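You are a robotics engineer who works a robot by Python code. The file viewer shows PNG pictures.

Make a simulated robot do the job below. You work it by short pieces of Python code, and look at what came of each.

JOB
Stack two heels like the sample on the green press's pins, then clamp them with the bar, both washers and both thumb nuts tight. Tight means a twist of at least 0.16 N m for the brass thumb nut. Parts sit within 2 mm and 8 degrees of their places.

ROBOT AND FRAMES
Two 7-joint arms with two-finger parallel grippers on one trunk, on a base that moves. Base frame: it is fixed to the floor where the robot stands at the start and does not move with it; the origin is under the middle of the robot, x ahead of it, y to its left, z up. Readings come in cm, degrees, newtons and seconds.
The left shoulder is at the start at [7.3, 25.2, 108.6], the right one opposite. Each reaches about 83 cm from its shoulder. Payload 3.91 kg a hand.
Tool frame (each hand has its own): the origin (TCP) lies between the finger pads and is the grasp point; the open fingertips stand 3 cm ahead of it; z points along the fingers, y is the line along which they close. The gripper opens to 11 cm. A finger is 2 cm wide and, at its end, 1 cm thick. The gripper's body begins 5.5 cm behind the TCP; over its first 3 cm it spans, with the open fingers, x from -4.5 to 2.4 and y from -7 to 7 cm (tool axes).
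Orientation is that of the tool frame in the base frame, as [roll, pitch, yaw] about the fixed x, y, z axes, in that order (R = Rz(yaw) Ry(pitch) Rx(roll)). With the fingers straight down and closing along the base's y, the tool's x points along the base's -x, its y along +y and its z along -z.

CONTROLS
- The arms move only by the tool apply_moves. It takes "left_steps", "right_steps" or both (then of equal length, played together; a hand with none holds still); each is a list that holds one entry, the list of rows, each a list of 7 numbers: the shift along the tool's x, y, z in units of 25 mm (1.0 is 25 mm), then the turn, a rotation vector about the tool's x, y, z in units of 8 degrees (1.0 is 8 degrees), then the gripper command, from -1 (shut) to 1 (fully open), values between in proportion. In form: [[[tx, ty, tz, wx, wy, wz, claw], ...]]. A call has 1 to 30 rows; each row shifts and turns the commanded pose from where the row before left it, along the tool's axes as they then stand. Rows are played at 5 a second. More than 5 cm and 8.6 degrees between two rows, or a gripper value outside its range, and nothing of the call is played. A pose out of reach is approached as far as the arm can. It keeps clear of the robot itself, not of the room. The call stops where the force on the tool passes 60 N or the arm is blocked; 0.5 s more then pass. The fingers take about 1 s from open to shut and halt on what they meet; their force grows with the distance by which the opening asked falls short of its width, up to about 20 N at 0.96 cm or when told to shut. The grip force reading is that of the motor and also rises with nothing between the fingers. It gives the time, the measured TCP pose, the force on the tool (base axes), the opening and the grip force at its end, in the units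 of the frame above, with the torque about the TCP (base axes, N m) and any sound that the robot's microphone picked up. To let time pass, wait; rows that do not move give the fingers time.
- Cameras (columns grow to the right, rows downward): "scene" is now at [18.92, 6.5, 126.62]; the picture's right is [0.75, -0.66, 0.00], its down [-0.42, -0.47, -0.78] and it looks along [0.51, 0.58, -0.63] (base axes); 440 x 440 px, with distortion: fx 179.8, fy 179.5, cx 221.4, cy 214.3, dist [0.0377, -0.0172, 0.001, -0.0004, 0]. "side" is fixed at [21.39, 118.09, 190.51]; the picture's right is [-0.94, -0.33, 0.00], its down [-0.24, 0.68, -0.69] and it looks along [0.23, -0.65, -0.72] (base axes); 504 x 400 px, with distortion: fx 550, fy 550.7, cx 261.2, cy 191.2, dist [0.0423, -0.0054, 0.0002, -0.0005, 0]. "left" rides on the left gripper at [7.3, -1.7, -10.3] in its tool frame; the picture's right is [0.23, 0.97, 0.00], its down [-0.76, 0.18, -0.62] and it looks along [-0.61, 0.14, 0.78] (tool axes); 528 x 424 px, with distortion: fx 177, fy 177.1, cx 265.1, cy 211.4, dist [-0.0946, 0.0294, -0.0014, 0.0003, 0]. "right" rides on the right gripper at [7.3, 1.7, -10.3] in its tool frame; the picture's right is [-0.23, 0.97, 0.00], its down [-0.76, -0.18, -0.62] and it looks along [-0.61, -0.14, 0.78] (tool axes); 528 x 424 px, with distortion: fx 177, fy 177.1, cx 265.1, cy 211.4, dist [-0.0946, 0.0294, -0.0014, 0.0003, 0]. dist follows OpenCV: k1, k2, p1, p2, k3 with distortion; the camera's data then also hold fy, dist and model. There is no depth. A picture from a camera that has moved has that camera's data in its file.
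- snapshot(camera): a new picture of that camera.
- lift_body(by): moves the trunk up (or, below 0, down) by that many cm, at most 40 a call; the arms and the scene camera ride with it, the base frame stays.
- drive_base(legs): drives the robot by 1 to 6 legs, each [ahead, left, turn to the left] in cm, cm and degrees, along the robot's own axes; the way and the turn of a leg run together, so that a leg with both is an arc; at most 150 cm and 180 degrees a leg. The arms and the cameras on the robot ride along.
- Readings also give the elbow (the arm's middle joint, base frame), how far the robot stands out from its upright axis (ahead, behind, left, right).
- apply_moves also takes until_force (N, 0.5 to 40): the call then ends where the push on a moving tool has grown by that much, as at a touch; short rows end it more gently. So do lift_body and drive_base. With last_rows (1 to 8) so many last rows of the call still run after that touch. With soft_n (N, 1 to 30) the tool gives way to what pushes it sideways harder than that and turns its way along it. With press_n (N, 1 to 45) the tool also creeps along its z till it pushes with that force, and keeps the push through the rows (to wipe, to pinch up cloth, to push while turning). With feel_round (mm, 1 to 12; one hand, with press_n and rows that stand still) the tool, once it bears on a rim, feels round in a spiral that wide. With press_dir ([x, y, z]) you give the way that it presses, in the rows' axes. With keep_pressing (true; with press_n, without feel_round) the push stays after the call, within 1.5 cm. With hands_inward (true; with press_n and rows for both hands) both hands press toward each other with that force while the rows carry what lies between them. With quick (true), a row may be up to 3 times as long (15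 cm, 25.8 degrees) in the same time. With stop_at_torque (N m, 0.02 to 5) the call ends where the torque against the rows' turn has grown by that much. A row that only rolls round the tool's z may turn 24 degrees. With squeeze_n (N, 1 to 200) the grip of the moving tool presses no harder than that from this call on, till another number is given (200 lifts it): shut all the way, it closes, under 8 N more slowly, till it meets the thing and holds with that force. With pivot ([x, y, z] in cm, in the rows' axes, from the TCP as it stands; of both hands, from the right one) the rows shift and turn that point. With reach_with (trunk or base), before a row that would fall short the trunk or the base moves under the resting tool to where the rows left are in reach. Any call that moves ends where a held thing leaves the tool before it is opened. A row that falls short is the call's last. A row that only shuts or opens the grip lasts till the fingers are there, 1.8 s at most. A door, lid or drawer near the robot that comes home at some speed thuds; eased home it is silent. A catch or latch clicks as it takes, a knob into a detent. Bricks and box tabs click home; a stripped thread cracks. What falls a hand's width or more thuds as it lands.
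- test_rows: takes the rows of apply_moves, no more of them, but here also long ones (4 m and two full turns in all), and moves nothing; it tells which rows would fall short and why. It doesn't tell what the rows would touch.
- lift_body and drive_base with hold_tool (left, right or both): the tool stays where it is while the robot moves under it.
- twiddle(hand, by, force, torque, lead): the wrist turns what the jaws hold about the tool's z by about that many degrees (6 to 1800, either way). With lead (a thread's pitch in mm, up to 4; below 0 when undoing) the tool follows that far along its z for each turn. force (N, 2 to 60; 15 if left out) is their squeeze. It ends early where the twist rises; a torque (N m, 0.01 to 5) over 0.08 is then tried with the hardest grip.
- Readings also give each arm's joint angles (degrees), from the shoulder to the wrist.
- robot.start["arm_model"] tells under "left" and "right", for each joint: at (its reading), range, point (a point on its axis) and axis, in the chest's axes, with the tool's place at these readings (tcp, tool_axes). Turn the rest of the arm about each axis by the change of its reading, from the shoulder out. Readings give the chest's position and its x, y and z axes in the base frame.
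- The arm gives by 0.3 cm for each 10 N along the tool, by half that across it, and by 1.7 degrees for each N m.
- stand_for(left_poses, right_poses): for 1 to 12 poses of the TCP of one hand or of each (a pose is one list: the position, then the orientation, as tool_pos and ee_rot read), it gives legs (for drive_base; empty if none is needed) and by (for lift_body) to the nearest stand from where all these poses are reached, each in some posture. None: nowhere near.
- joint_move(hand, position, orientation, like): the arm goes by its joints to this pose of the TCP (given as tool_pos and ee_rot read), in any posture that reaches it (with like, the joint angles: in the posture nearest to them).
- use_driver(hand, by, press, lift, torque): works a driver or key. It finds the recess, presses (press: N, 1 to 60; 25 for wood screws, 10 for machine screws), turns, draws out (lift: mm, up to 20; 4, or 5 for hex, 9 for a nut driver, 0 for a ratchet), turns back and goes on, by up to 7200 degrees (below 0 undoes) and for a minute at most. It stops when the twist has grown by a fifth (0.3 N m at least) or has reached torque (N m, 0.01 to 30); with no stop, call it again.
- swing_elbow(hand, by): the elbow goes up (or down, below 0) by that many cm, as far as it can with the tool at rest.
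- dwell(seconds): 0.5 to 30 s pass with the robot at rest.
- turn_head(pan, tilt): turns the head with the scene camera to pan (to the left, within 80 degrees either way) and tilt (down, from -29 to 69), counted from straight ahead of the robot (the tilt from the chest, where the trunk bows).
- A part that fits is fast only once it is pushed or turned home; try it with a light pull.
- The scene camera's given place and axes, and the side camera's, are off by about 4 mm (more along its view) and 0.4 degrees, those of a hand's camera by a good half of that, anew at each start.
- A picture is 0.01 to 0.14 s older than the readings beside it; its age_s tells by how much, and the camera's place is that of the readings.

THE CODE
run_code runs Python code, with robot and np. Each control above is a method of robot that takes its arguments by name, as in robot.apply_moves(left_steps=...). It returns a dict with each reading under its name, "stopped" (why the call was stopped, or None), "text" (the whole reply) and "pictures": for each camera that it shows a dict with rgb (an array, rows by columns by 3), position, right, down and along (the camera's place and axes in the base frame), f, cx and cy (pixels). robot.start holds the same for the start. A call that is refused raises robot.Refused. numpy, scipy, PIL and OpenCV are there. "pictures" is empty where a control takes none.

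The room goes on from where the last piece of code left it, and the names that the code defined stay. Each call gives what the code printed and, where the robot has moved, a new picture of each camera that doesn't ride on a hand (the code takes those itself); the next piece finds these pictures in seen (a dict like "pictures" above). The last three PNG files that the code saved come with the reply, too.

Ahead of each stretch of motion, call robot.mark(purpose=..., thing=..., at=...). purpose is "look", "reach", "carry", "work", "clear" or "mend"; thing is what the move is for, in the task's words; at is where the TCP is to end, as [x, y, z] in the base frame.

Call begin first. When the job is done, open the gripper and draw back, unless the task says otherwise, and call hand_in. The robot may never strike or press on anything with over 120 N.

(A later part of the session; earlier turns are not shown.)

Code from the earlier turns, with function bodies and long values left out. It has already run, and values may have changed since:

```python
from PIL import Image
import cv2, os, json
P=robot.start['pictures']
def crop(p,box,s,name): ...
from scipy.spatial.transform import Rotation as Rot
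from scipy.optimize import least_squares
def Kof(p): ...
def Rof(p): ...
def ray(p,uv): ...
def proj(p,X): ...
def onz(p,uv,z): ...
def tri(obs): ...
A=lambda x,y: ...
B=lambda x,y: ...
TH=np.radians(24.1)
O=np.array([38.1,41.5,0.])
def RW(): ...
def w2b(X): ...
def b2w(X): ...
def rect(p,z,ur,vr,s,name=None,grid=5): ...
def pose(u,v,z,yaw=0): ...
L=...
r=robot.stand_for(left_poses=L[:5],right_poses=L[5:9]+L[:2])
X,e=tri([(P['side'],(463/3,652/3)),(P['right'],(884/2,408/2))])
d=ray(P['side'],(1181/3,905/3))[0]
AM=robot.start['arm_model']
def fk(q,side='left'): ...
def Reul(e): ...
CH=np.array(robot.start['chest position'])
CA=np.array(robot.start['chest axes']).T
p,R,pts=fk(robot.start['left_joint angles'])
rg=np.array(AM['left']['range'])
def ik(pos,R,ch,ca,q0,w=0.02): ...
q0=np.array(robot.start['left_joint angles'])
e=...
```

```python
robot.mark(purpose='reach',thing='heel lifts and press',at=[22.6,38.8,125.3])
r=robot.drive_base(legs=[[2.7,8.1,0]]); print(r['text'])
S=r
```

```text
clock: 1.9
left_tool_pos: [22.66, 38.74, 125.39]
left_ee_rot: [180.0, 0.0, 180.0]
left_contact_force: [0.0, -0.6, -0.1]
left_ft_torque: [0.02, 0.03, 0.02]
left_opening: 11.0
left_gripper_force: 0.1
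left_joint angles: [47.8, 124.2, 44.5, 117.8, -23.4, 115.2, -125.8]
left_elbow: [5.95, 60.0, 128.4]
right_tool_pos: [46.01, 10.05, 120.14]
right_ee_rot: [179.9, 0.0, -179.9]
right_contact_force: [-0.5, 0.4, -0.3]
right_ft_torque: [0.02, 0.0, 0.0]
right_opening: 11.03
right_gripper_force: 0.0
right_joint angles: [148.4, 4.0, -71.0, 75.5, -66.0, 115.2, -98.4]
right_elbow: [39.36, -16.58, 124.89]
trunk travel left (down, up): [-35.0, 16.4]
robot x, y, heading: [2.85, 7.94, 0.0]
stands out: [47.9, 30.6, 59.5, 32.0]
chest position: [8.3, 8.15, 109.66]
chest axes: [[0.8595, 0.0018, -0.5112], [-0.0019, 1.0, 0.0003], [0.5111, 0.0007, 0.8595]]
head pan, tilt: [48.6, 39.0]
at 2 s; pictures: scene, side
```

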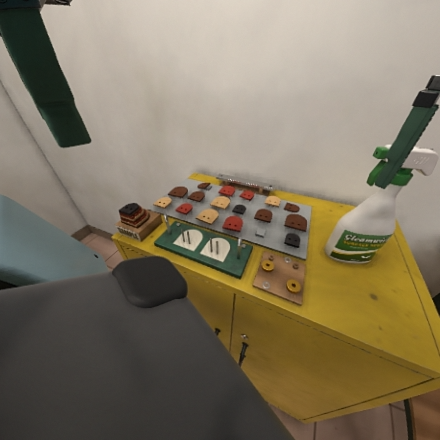

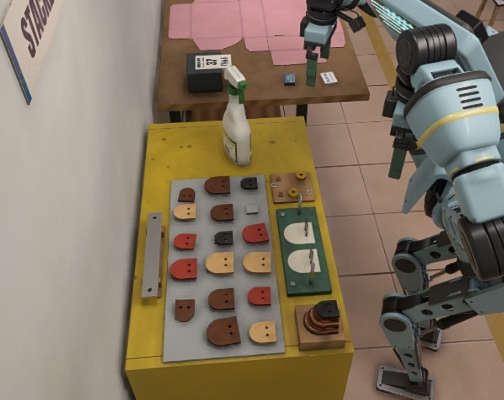

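```python
from scipy.spatial.transform import Slerp
RDEF=np.diag([-1.,1,-1])
def Rw(psi=0,tilt=0,roll=0):
    # tilt>0: fingers lean away from the robot (wrist toward it), about the work frame's v axis
    return Rot.from_euler('y',-tilt,degrees=True).as_matrix()@Rot.from_euler('x',roll,degrees=True).as_matrix()@Rot.from_euler('z',psi,degrees=True).as_matrix()@RDEF
def cur(side='left',s=None):
    s=s or S
    return b2w(s[side+'_tool_pos']), RW().T@Reul(s[side+'_ee_rot'])
def claw(cm): return float(np.clip(cm/11*2-1,-1,1))
G={'left':11.,'right':11.}
def plan(p0,R0,g0,wps,vmax=3.6,wmax=7.5,blend=3.0,ease=2.0,nmin=1):
    """wps: list of (pos,R,grip cm); returns list of (p,R,g) samples"""
    Ps=[np.array(p0,float)]+[np.array(w[0],float) for w in wps]; Rs=Rot.from_matrix([R0]+[w[1] for w in wps]); Gs=[g0]+[w[2] for w in wps]
    n=len(wps); ss=np.linspace(0,n,200*n+1); pts=np.array([np.interp(ss,np.arange(n+1),[p[k] for p in Ps]) for k in range(3)]).T
    for i in range(1,n):
        la=np.linalg.norm(Ps[i]-Ps[i-1]); lb=np.linalg.norm(Ps[i+1]-Ps[i])
        if la<1e-6 or lb<1e-6: continue
        b=min(blend,la*.45,lb*.45); 
        if b<=0: continue
        sa=i-b/la; sb=i+b/lb; a=Ps[i]+(Ps[i-1]-Ps[i])*b/la; c=Ps[i]+(Ps[i+1]-Ps[i])*b/lb
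        m=(ss>sa)&(ss<sb); t=np.where(ss[m]<i,(ss[m]-sa)/(i-sa)*.5,.5+(ss[m]-i)/(sb-i)*.5)[:,None]
        pts[m]=(1-t)**2*a+2*t*(1-t)*Ps[i]+t*t*c
    sl=Slerp(np.arange(n+1),Rs); RR=sl(ss)
    dl=np.maximum(np.linalg.norm(np.diff(pts,axis=0),axis=1)/vmax,np.degrees((RR[:-1].inv()*RR[1:]).magnitude())/wmax)+1e-9
    Lc=np.r_[0,np.cumsum(dl)]; Lt=Lc[-1]
    N=max(nmin,1)
    while True:
        k=np.arange(N)+.5; w=np.minimum(1,np.minimum(k,N-k)/max(ease,.5))
        if w.sum()>=Lt: break
        N+=1
    c=np.cumsum(w)/w.sum()*Lt; sq=np.interp(c,Lc,ss); sq[-1]=n
    return [(np.array([np.interp(s,ss,pts[:,k]) for k in range(3)]),sl(s).as_matrix(),float(np.interp(s,np.arange(n+1),Gs))) for s in sq]
def rows_of(p,R,samples):
    rows=[]
    for q,Q,g in samples:
        rows.append([float(x) for x in np.r_[R.T@(q-p)/2.5,np.degrees(Rot.from_matrix(R.T@Q).as_rotvec())/8,claw(g)]]); p,R=q,Q
    return rows
def psi_of(R):
    M=R@RDEF.T; e=Rot.from_matrix(M).as_euler('zxy',degrees=True); return e[0],-e[2],e[1]
def show(r=None):
    r=r or S; p,R=cur('left',r)
    print('t',r['clock'],'W',p,'psi,tilt,roll',np.round(psi_of(R),2),'F',np.array(r['left_contact_force'])@RW(),'T',np.array(r['left_ft_torque'])@RW(),'open',r['left_opening'],'gf',r['left_gripper_force'],'q',np.round(r['left_joint angles']).astype(int),'stop',r['stopped'])
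    extra=[l for l in r['text'].split('\n') if l.split(':')[0] not in robot.start.keys()]
    if extra: print('   ',extra)
p0,R0=cur(); print(p0,psi_of(R0))
sl_=plan(p0,R0,11,[([-1,4,108],Rw(0),8)])
pr,Rr=cur('right'); print(pr)
sr_=plan(pr,Rr,11,[(b2w([40,-14,116]),Rr,11)],nmin=len(sl_))
sl_=plan(p0,R0,11,[([-1,4,108],Rw(0),8)],nmin=len(sr_))
print(len(sl_),len(sr_))
rl=rows_of(p0,R0,sl_); rr=rows_of(pr,Rr,sr_)
print(robot.test_rows(left_steps=[rl],right_steps=[rr])['text'])
```

```text
[-15.22   3.79 125.39] (np.float64(-24.10000000000001), np.float64(3.1805546814635168e-15), np.float64(1.2722218725854067e-14))
[ -5.62 -31.94 120.14]
9 9
right hand would fall short: row 3, 4, 5, 6, 7, 8, 9 (row 3: the arm would meet the robot's body; short by 2.7 cm and 0.0 degrees; another posture of the arm reaches the last pose; with reach_with the robot looks for a place from which the rows are in reach)
at 2 s; pictures: scene, side
```

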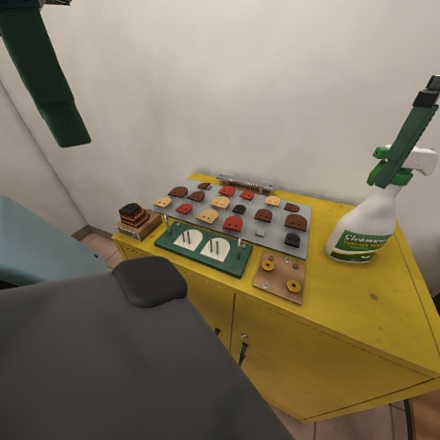

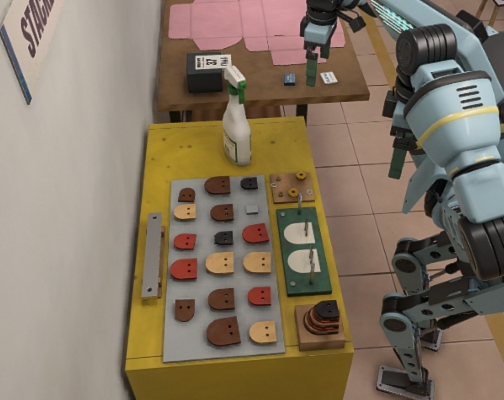

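```python
for tgt,yaw,tilt in (([46,-12,114],-25,0),([44,-14,110],-30,0),([48,-12,118],-25,0),([44,-12,112],0,20),([46,-14,112],-25,25),([42,-16,108],-30,20)):
    Rt=RW().T@Rot.from_euler('z',yaw,degrees=True).as_matrix()@Rot.from_euler('y',-tilt,degrees=True).as_matrix()@RDEF
    s_=plan(pr,Rr,11,[(b2w(tgt),Rt,11)],nmin=9)
    print(tgt,yaw,tilt,b2w(tgt),len(s_),robot.test_rows(right_steps=[rows_of(pr,Rr,s_)])['text'])
```

```text
[46, -12, 114] -25 0 [-14.63 -52.06 114.  ] 9 every row is in reach
[44, -14, 110] -30 0 [-17.28 -53.07 110.  ] 10 every row is in reach
[48, -12, 118] -25 0 [-12.81 -52.88 118.  ] 9 every row is in reach
[44, -12, 112] 0 20 [-16.46 -51.25 112.  ] 9 every row is in reach
[46, -14, 112] -25 25 [-15.45 -53.89 112.  ] 10 every row is in reach
[42, -16, 108] -30 20 [-19.92 -54.08 108.  ] 11 every row is in reach
at 2 s; pictures: scene, side
```

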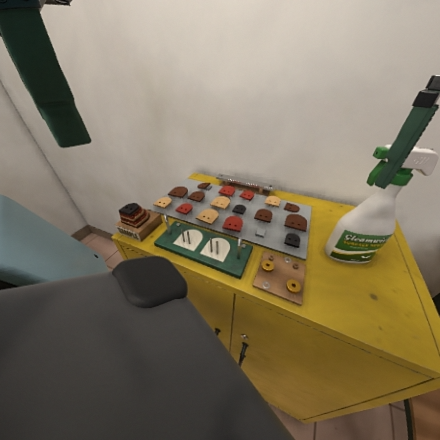

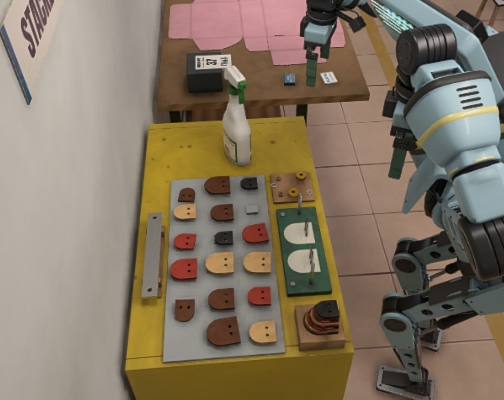

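```python
Rt=RW().T@Rot.from_euler('z',-25,degrees=True).as_matrix()@RDEF
sl_=plan(p0,R0,11,[([-1,3,105],Rw(0),7.2)],nmin=10)
sr_=plan(pr,Rr,11,[(b2w([46,-12,114]),Rt,11)],nmin=len(sl_))
rl=rows_of(p0,R0,sl_); rr=rows_of(pr,Rr,sr_)
t=robot.test_rows(left_steps=[rl],right_steps=[rr])['text']; print(t,len(rl),len(rr))
PICS=[]
def snap(name='a.png',s=3,box=(90,0,440,270),keep=True):
    r=robot.snapshot(camera='left'); p=r['pictures']['left']; p=dict(p); p['S']={k:v for k,v in S.items() if k!='pictures'}
    if keep: PICS.append(p)
    if name: crop(p,box,s,name)
    return p
if 'every row' in t:
    robot.mark(purpose='reach',thing='large brown lift',at=list(w2b([-1,3,105])))
    S=robot.apply_moves(left_steps=[rl],right_steps=[rr]); G['left']=7.2; show(); print(S['pictures'].keys())
    r=robot.snapshot(camera='left'); print(r.keys())
    p=snap('a.png',3,(0,0,528,300))
```

```text
every row is in reach 10 10
t 4.7 W [ -1.12   3.11 104.88] psi,tilt,roll [-0.1 -0.2  0. ] F [0.53 0.2  0.3 ] T [0.01 0.02 0.  ] open 7.2 gf 0.1 q [  31  110   23  131  -60   93 -110] stop None
    ["left joints allow a turn about the tool's z of: [60.0, -300.0]", "right joints allow a turn about the tool's z of: [260.0, -90.0]"]
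dict_keys([])
dict_keys(['stopped', 'text', 'taken', 'pictures'])
at 5 s; pictures: scene, side, a.png
```

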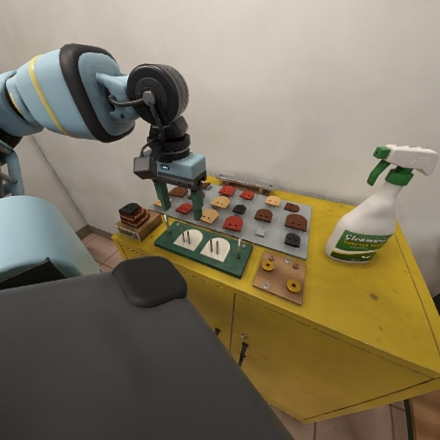

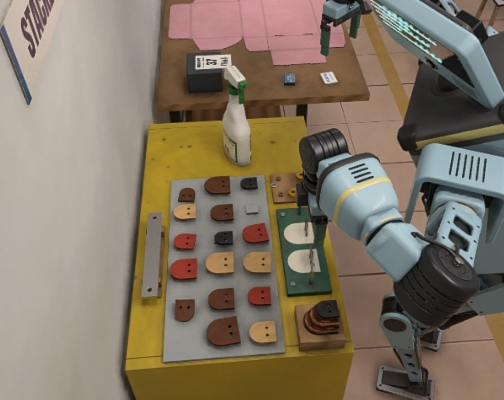

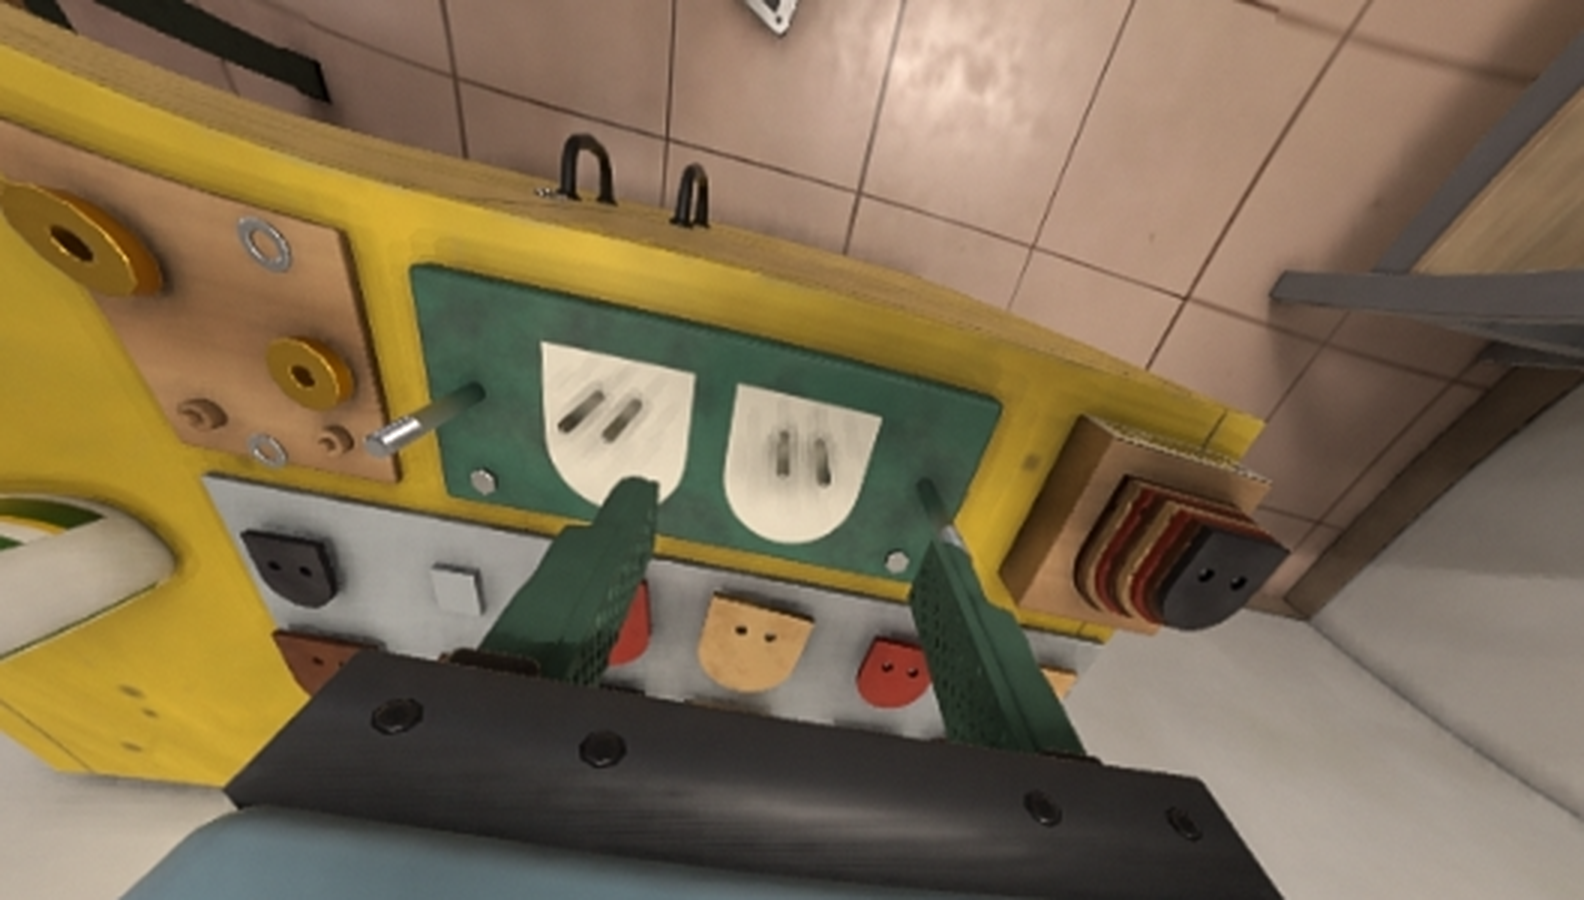

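```python
ims=[robot.snapshot(camera='left')['pictures']['left'] for i in range(6)]
print([np.round(i['position'],3) for i in ims[:2]], np.std([i['rgb'].astype(float) for i in ims],axis=0).mean())
p['rgb']=np.mean([i['rgb'] for i in ims]+[p['rgb']],axis=0).round().astype(np.uint8)
crop(p,(330,130,440,220),12,'a.png')
crop(p,(115,80,340,200),7,'b.png')
rect(p,91.1,(-8,15),(-28,26),28,'c.png')
```

```text
[array([ 29.83,  39.25, 115.26]), array([ 29.83,  39.25, 115.26])] 2.457164117514459
at 5 s; pictures: a.png, b.png, c.png
```

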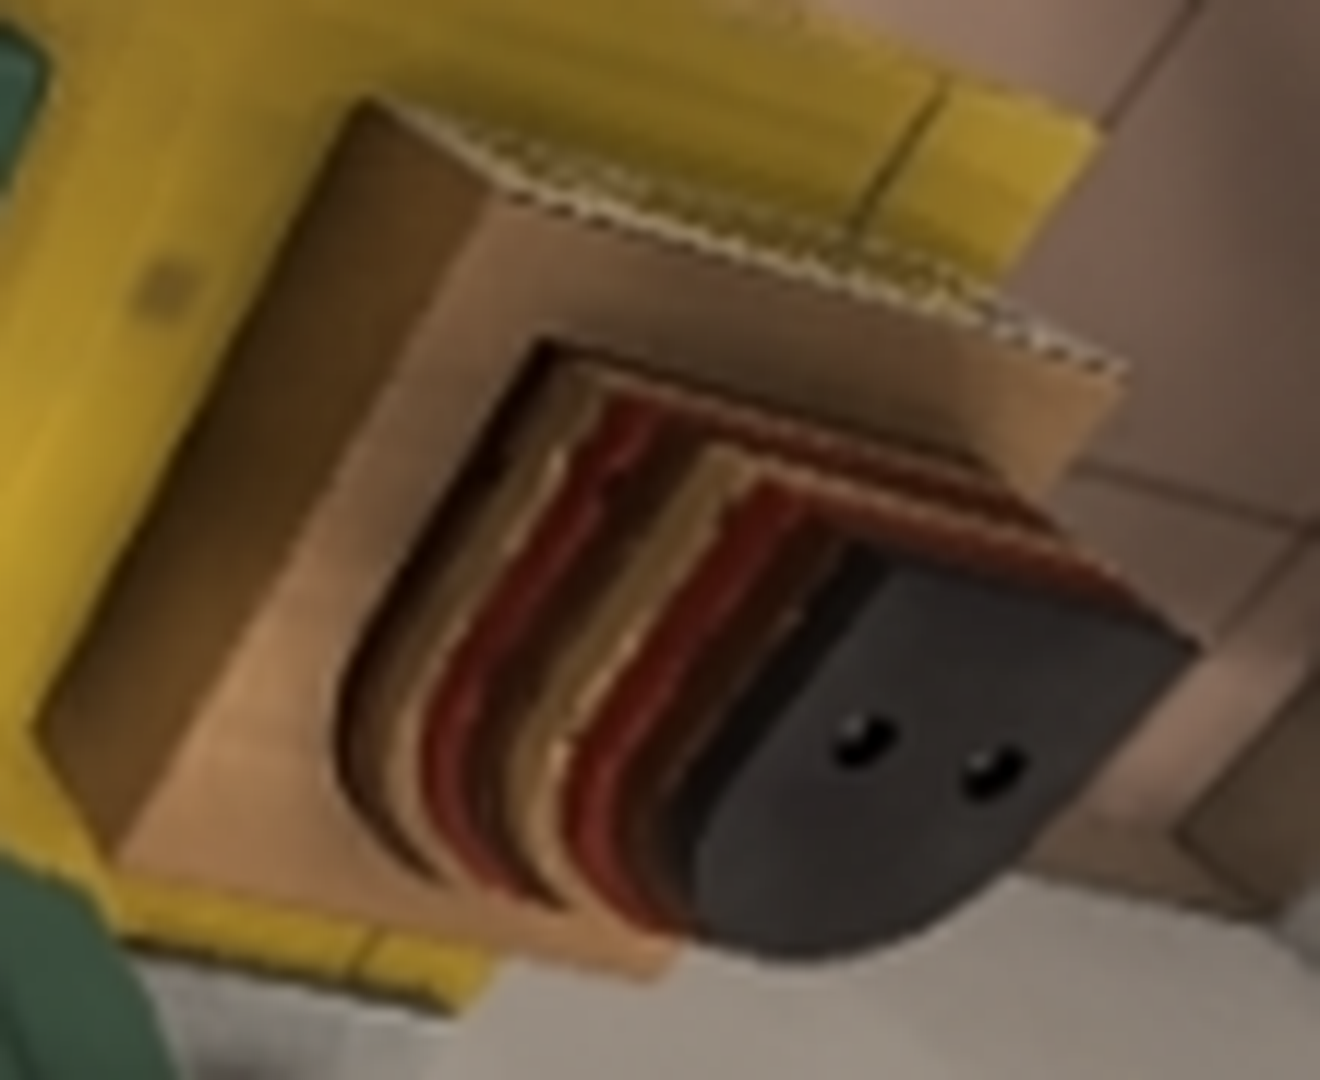

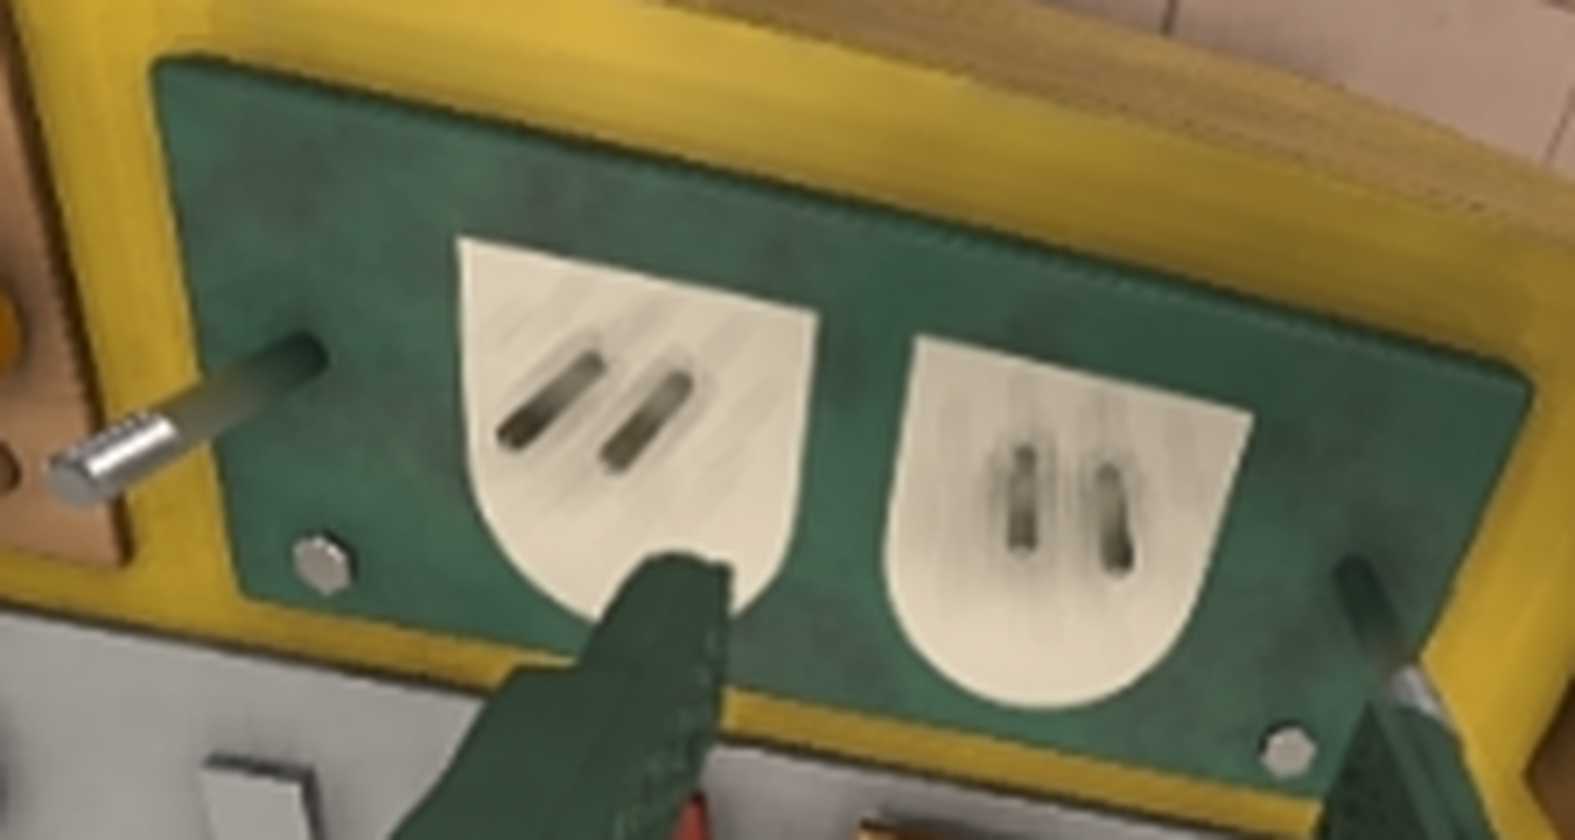

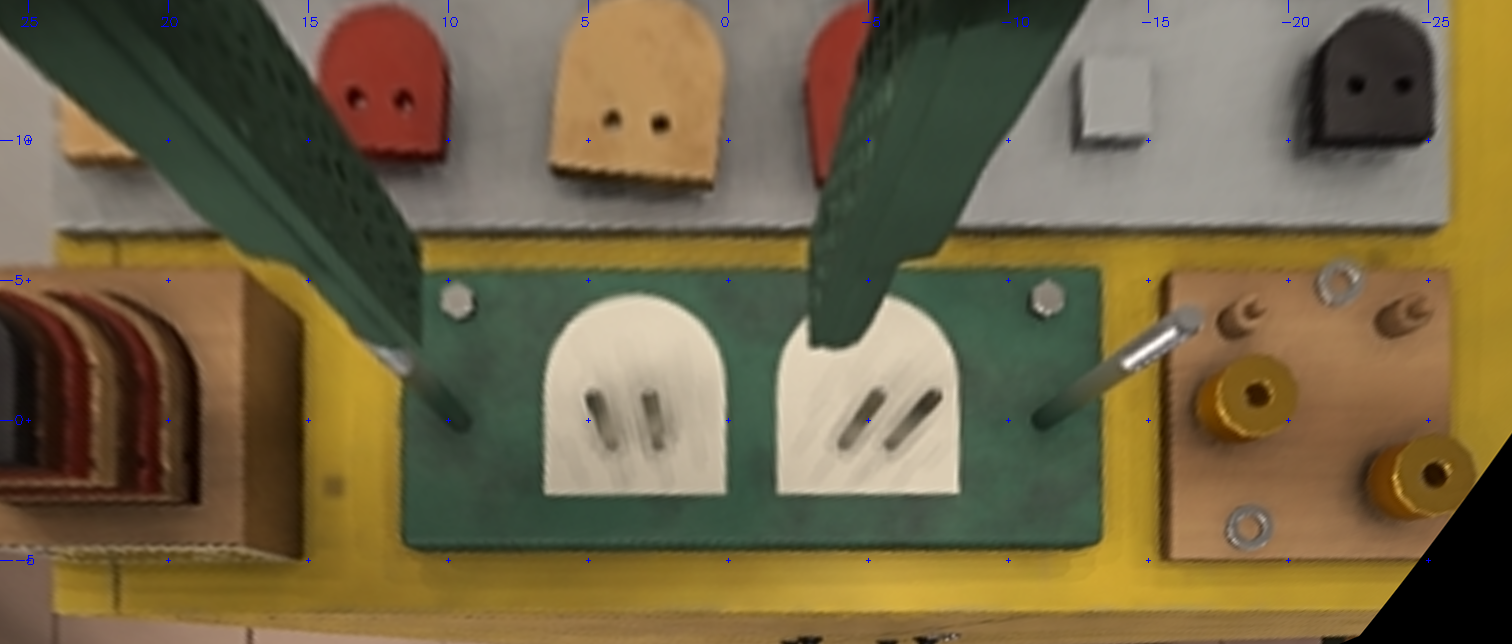

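```python
from scipy.ndimage import map_coordinates, gaussian_filter
def snapn(n=3):
    ims=[robot.snapshot(camera='left')['pictures']['left'] for i in range(n)]
    p=dict(ims[-1]); p['rgbf']=np.mean([i['rgb'] for i in ims],axis=0); p['rgb']=p['rgbf'].round().astype(np.uint8)
    p['S']={k:v for k,v in S.items() if k!='pictures'}; PICS.append(p); return p
p['rgbf']=p['rgb'].astype(float)
def camW(p): return b2w(p['position']), Rof(p)@RW()      # position, rows = right/down/along in W
def projC(p,C,X):
    c,Rc=C; Xc=(np.asarray(X,float).reshape(-1,3)-c)@Rc.T
    x=Xc[:,0]/Xc[:,2]; y=Xc[:,1]/Xc[:,2]; k1,k2,p1,p2,k3=p['dist']; r2=x*x+y*y
    f=1+k1*r2+k2*r2**2+k3*r2**3
    return np.c_[p['f']*(x*f+2*p1*x*y+p2*(r2+2*x*x))+p['cx'],p['fy']*(y*f+p1*(r2+2*y*y)+2*p2*x*y)+p['cy']]
def rayC(p,C,uv):
    uv=np.asarray(uv,float).reshape(-1,1,2)
    n=cv2.undistortPointsIter(uv,Kof(p),np.array(p['dist'],float),None,None,(3,100,1e-10)).reshape(-1,2)
    d=np.c_[n,np.ones(len(n))]@C[1]; return d/np.linalg.norm(d,axis=1)[:,None]
def onzC(p,C,uv,z):
    d=rayC(p,C,uv); return C[0]+d*((z-C[0][2])/d[:,2])[:,None]
def pert(C,x): return C[0]+x[:3], C[1]@Rot.from_rotvec(np.radians(x[3:6])).as_matrix().T
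def samp(img,uv): return np.stack([map_coordinates(img[...,k],[uv[...,1],uv[...,0]],order=1,mode='nearest') for k in range(3)],-1)
def find_edges(img,uv,nrm,rng=3.,score=None):
    """nearest strong edge along nrm; score(colour)->scalar that falls going outward, or None for colour change"""
    ts=np.arange(-rng-2,rng+2.01,.25); pts=uv[:,None,:]+ts[None,:,None]*nrm[:,None,:]; c=samp(img,pts)
    c=gaussian_filter(c,(0,1.5,0))
    g=np.linalg.norm(np.gradient(c,axis=1),axis=2) if score is None else np.maximum(-np.gradient(score(c),axis=1),0)
    m=np.abs(ts)<=rng; out=np.zeros(len(uv)); st=np.zeros(len(uv))
    for i in range(len(uv)):
        j=np.argmax(g[i]*m*(1-.25*np.abs(ts)/rng)); w=np.maximum(g[i]-.35*g[i,j],0)*(np.abs(ts-ts[j])<=1.5)
        out[i]=(w*ts).sum()/max(w.sum(),1e-9); st[i]=g[i,j]*4
    return uv+out[:,None]*nrm, st
def dshape(w,L,b,n=(10,7,24)):
    """outline about the mid-point of the holes; breast at u=-b; returns points, outward normals, part id"""
    r=w/2; c=L-b-r; t=np.linspace(-.85,.85,n[0])*r; s=-b+np.linspace(.12,.95,n[1])*(c+b); a=np.linspace(-1.5,1.5,n[2])
    P_=np.r_[np.c_[np.full(n[0],-b),t],np.c_[s,np.full(n[1],r)],np.c_[s,np.full(n[1],-r)],np.c_[c+r*np.cos(a),r*np.sin(a)]]
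    N_=np.r_[np.tile([-1,0],(n[0],1)),np.tile([0,1],(n[1],1)),np.tile([0,-1],(n[1],1)),np.c_[np.cos(a),np.sin(a)]]
    return np.c_[P_,np.zeros(len(P_))],np.c_[N_,np.zeros(len(P_))],np.r_[[0]*n[0],[1]*n[1],[2]*n[1],[3]*n[2]]
def imnorm(p,C,X,N):
    T=np.cross([0,0,1.],N); a=projC(p,C,X); t=projC(p,C,X+.01*T)-a; o=projC(p,C,X+.01*N)-a
    n=np.c_[t[:,1],-t[:,0]]; n/=np.linalg.norm(n,axis=1)[:,None]; n*=np.sign((n*o).sum(1))[:,None]; return a,n
def overlay(p,box,s,name,sets):
    im=np.array(crop(p,box,s,name))
    for uv,col in sets:
        for x,y in np.asarray(uv).reshape(-1,2):
            if np.isfinite(x) and abs(x)<5e3 and abs(y)<5e3: cv2.circle(im,(int(round((x+.5-box[0])*s-.5)),int(round((y+.5-box[1])*s-.5))),2,col,-1)
    Image.fromarray(im).save(name)
# press frame: origin between the studs on the plate's top; work in it
C0=camW(p); Cp=(C0[0]-np.array([-0.25,-0.75,92.0]),C0[1])
def press_model(sh):
    w,L,f,uf,ub,hw=sh; Xs=[];Ns=[];K=[]
    for v in (4,-4):
        X,N,_=dshape(w,L,f); Xs.append(X+[0,v,0]); Ns.append(N); K+=[0]*len(X)
    t=np.linspace(-11,11,24); Xs.append(np.c_[np.full(24,ub),t,0*t]); Ns.append(np.tile([1,0,0],(24,1))); K+=[1]*24
    t=np.linspace(-3.5,4.6,10)
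    for sg in (1,-1): Xs.append(np.c_[t,np.full(10,sg*hw),0*t]); Ns.append(np.tile([0,sg,0],(10,1))); K+=[1]*10
    return np.vstack(Xs),np.vstack(Ns).astype(float),np.array(K)
sh=np.array([6.2,6.8,2.5,-4,5.3,12]); x=np.zeros(6)
for it in range(4):
    C=pert(Cp,x); X,N,K=press_model(sh); a,n=imnorm(p,C,X,N)
    e0,s0=find_edges(p['rgbf'],a,n,3 if it<2 else 1.5,lambda c:c[...,0]); e1,s1=find_edges(p['rgbf'],a,n,3 if it<2 else 1.5,lambda c:-c[...,0])
    e=np.where(K[:,None]==0,e0,e1); ok=np.where(K==0,s0,s1)>25
    def f(z):
        s_=sh.copy(); s_[[0,1,4,5]]=z[6:]; return ((projC(p,pert(Cp,z[:6]),press_model(s_)[0])-e)*n).sum(1)[ok]
    s=least_squares(f,np.r_[x,sh[[0,1,4,5]]],loss='soft_l1',f_scale=.15); x=s.x[:6]; sh[[0,1,4,5]]=s.x[6:]
    print(x,sh,ok.sum(),np.median(abs(s.fun)))
C=pert(Cp,x); print('cam in press',C[0],'cam in W',C0[0])
B7=lambda x,y:np.array([115+(x+.5)/7-.5,80+(y+.5)/7-.5])
base=onzC(p,C,[B7(591,366),B7(680,385),B7(1024,459),B7(1107,477),B7(305,354),B7(1356,574)],0); print(base)
for b_,t_ in zip(base,[B7(510,439),B7(614,460),B7(1021,541),B7(1119,565),B7(74,485)]):
    d=rayC(p,C,t_)[0]; tt=np.dot(b_[:2]-C[0][:2],d[:2])/np.dot(d[:2],d[:2]); print(C[0]+tt*d)
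overlay(p,(115,80,340,200),7,'a.png',[(projC(p,C,press_model(sh)[0]),(255,0,0)),(e[ok],(0,0,255))])
```

```text
[ 0.12 -0.01 -0.01  0.06  0.03 -0.19] [ 6.24  6.86  2.5  -4.    5.28 12.07] 124 0.05265700948401307
[ 0.12 -0.02 -0.01  0.08  0.03 -0.18] [ 6.24  6.86  2.5  -4.    5.28 12.07] 125 0.04668126424045774
[ 0.12 -0.02 -0.01  0.08  0.03 -0.17] [ 6.24  6.86  2.5  -4.    5.28 12.07] 125 0.047172257797396824
[ 0.12 -0.02 -0.01  0.08  0.03 -0.17] [ 6.24  6.86  2.5  -4.    5.28 12.07] 125 0.047186085400580294
cam in press [-8.09  2.06 23.25] cam in W [ -8.47   1.32 115.26]
[[ -0.76  -4.8    0.  ]
 [ -0.74  -3.19   0.  ]
 [ -0.74   3.2    0.  ]
 [ -0.75   4.79   0.  ]
 [  0.04 -10.01   0.  ]
 [  0.01  10.07   0.  ]]
[-0.75 -4.78  4.21]
[-0.74 -3.18  4.22]
[-0.74  3.22  4.1 ]
[-0.76  4.83  4.27]
[ 0.08 -9.98  6.8 ]
at 5 s; pictures: a.png
```

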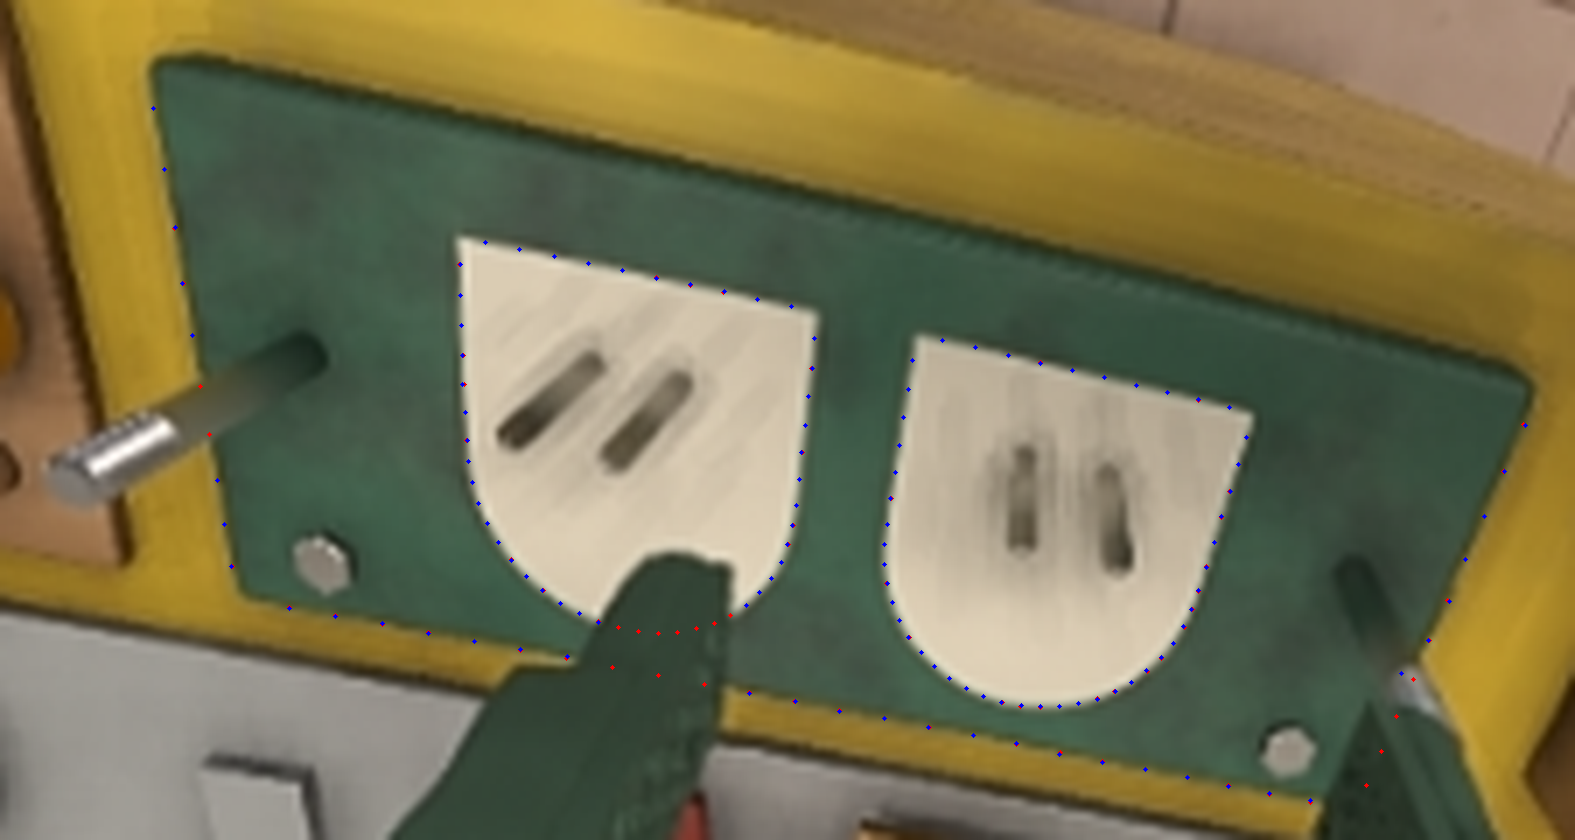

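```python
# redefine the work frame on the press
Rpw=C0[1].T@C[1]   # press -> W
yaw=np.arctan2(Rpw[1,0],Rpw[0,0]); org=C0[0]-Rpw@C[0]; print(np.degrees(yaw),org,Rot.from_matrix(Rpw).as_rotvec(degrees=True))
CMDb={'left':(w2b([-1,3,105]),RW()@Rw(0))}
O=w2b([org[0],org[1],0]); TH=TH+yaw; ZP=92.0
print(O,np.degrees(TH))
# camera in tool frame (nominal, from the readings)
def cam_in_tool(p):
    t=np.array(p['S']['left_tool_pos']);R=Reul(p['S']['left_ee_rot']); return R.T@(p['position']-t),Rof(p)@R
CT=cam_in_tool(p); print(CT[0],np.round(CT[1],4).tolist())
def finger_pts(op):
    out=[]
    for sg in (1,-1):
        for z in np.arange(3,-5.1,-.5): out+=[[1,sg*op/2,z],[-1,sg*op/2,z]]
        for x in (1,-1): out+=[[x,sg*(op/2+1),3]]
    return np.array(out)
overlay(p,(140,140,380,270),6,'a.png',[(projC(p,CT,finger_pts(7.2)),(255,0,0))])
pl=dict(P['left']); overlay(pl,(70,130,440,320),4,'b.png',[(projC(pl,CT,finger_pts(11)),(255,0,0))])
def on_plane(p,C,uv,ax,val):
    d=rayC(p,C,uv); return C[0]+d*((val-C[0][ax])/d[:,ax])[:,None]
print('rail',on_plane(p,CT,[(226/3,792/3),(358/3,652/3),(1197/3,779/3)],2,-5.5))
```

```text
0.17458331682559458 [-0.36 -0.74 92.02] [-0.08 -0.03  0.17]
[38.08 40.68  0.  ] 24.2745833168256
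[  7.38  -1.8  -10.35] [[0.2253, 0.9743, 0.0002], [-0.7608, 0.1761, -0.6247], [-0.6086, 0.1406, 0.7809]]
rail [[-1.99 -9.64 -5.5 ]
 [ 2.05 -6.3  -5.5 ]
 [ 2.14  6.04 -5.5 ]]
at 5 s; pictures: a.png, b.png
```

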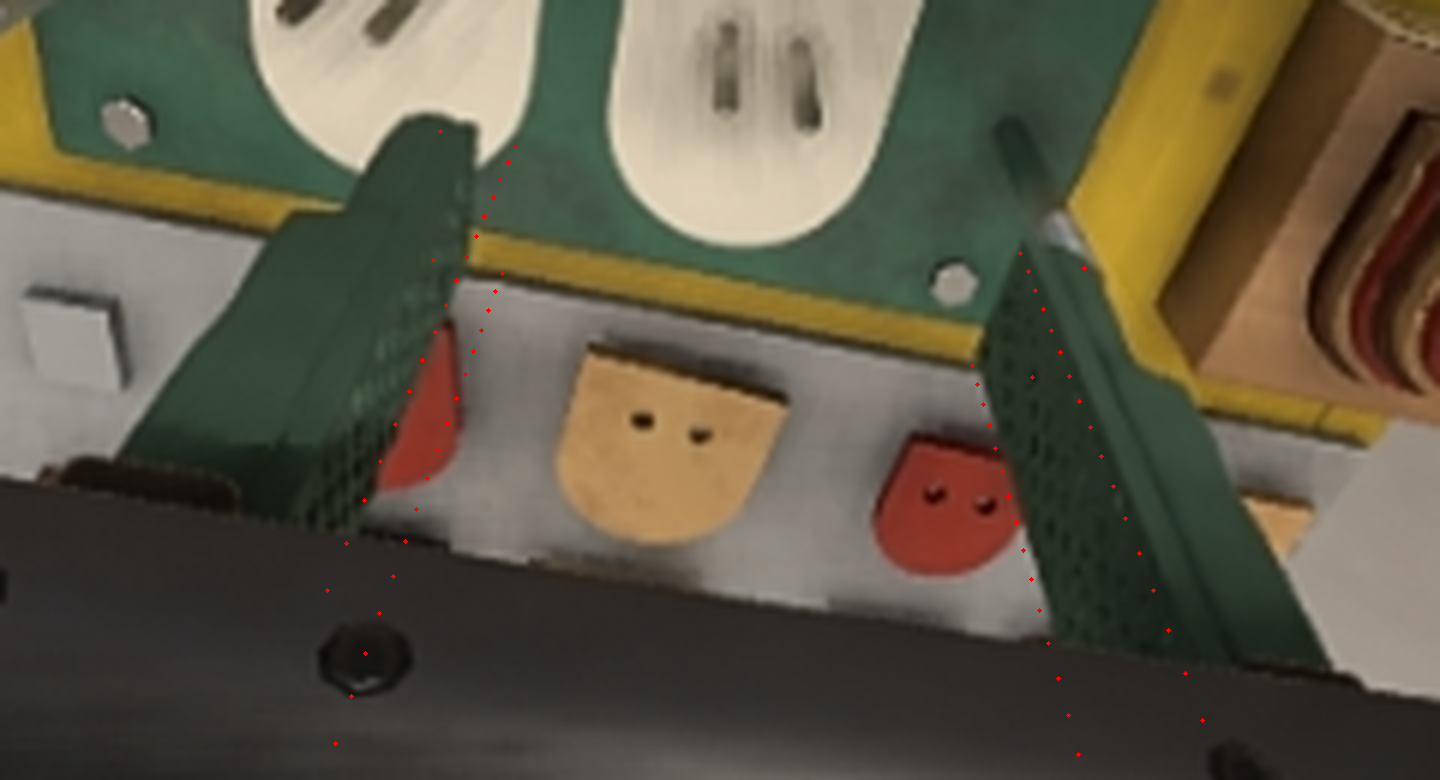

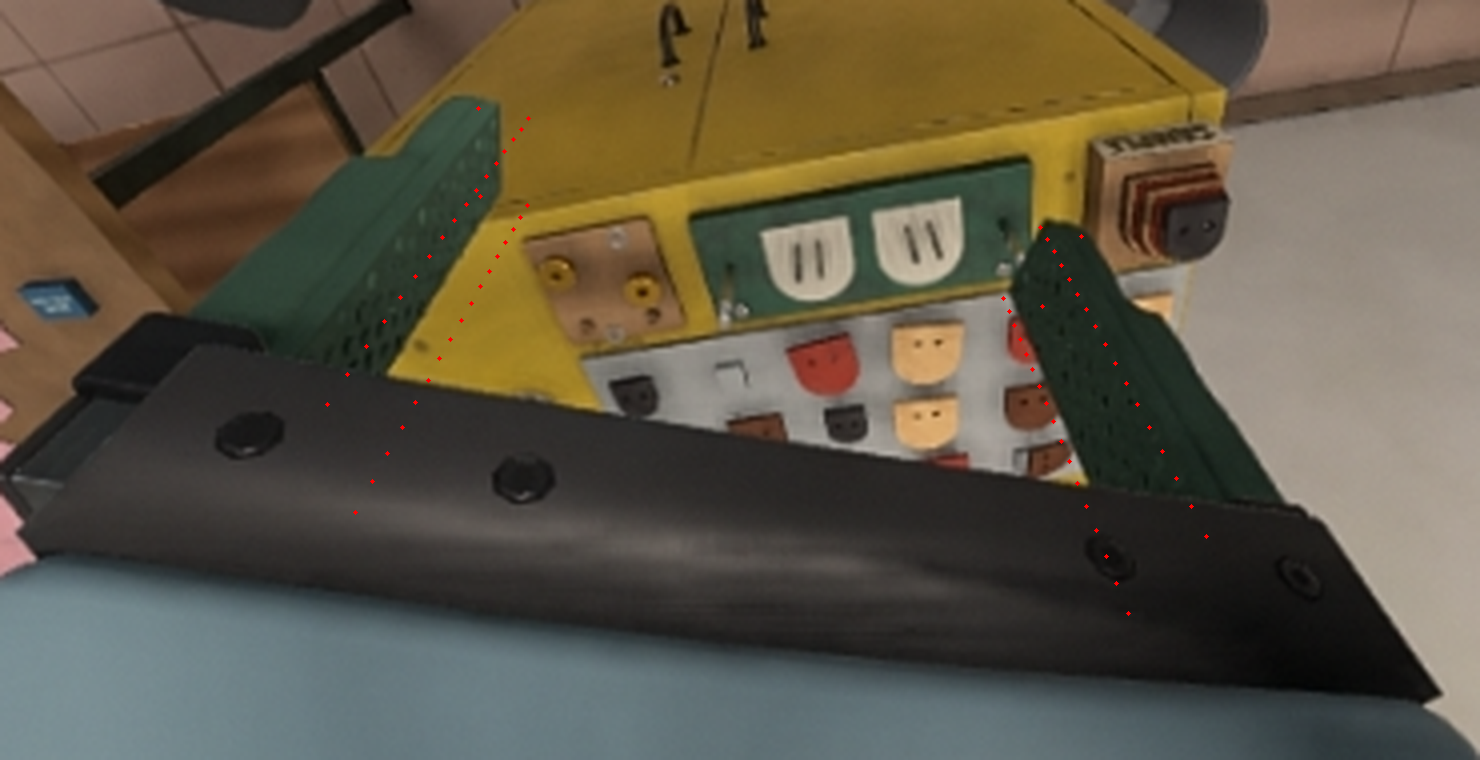

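```python
crop(p,(195,150,235,190),22,'a.png'); crop(p,(292,170,332,210),22,'b.png')
im=Image.new('RGB',(1600,800)); im.paste(crop(pl,(165,148,205,188),20,'c.png'),(0,0)); im.paste(crop(pl,(315,175,355,215),20,'c.png'),(800,0)); im.save('c.png')
```

```text
at 5 s; pictures: a.png, b.png, c.png
```

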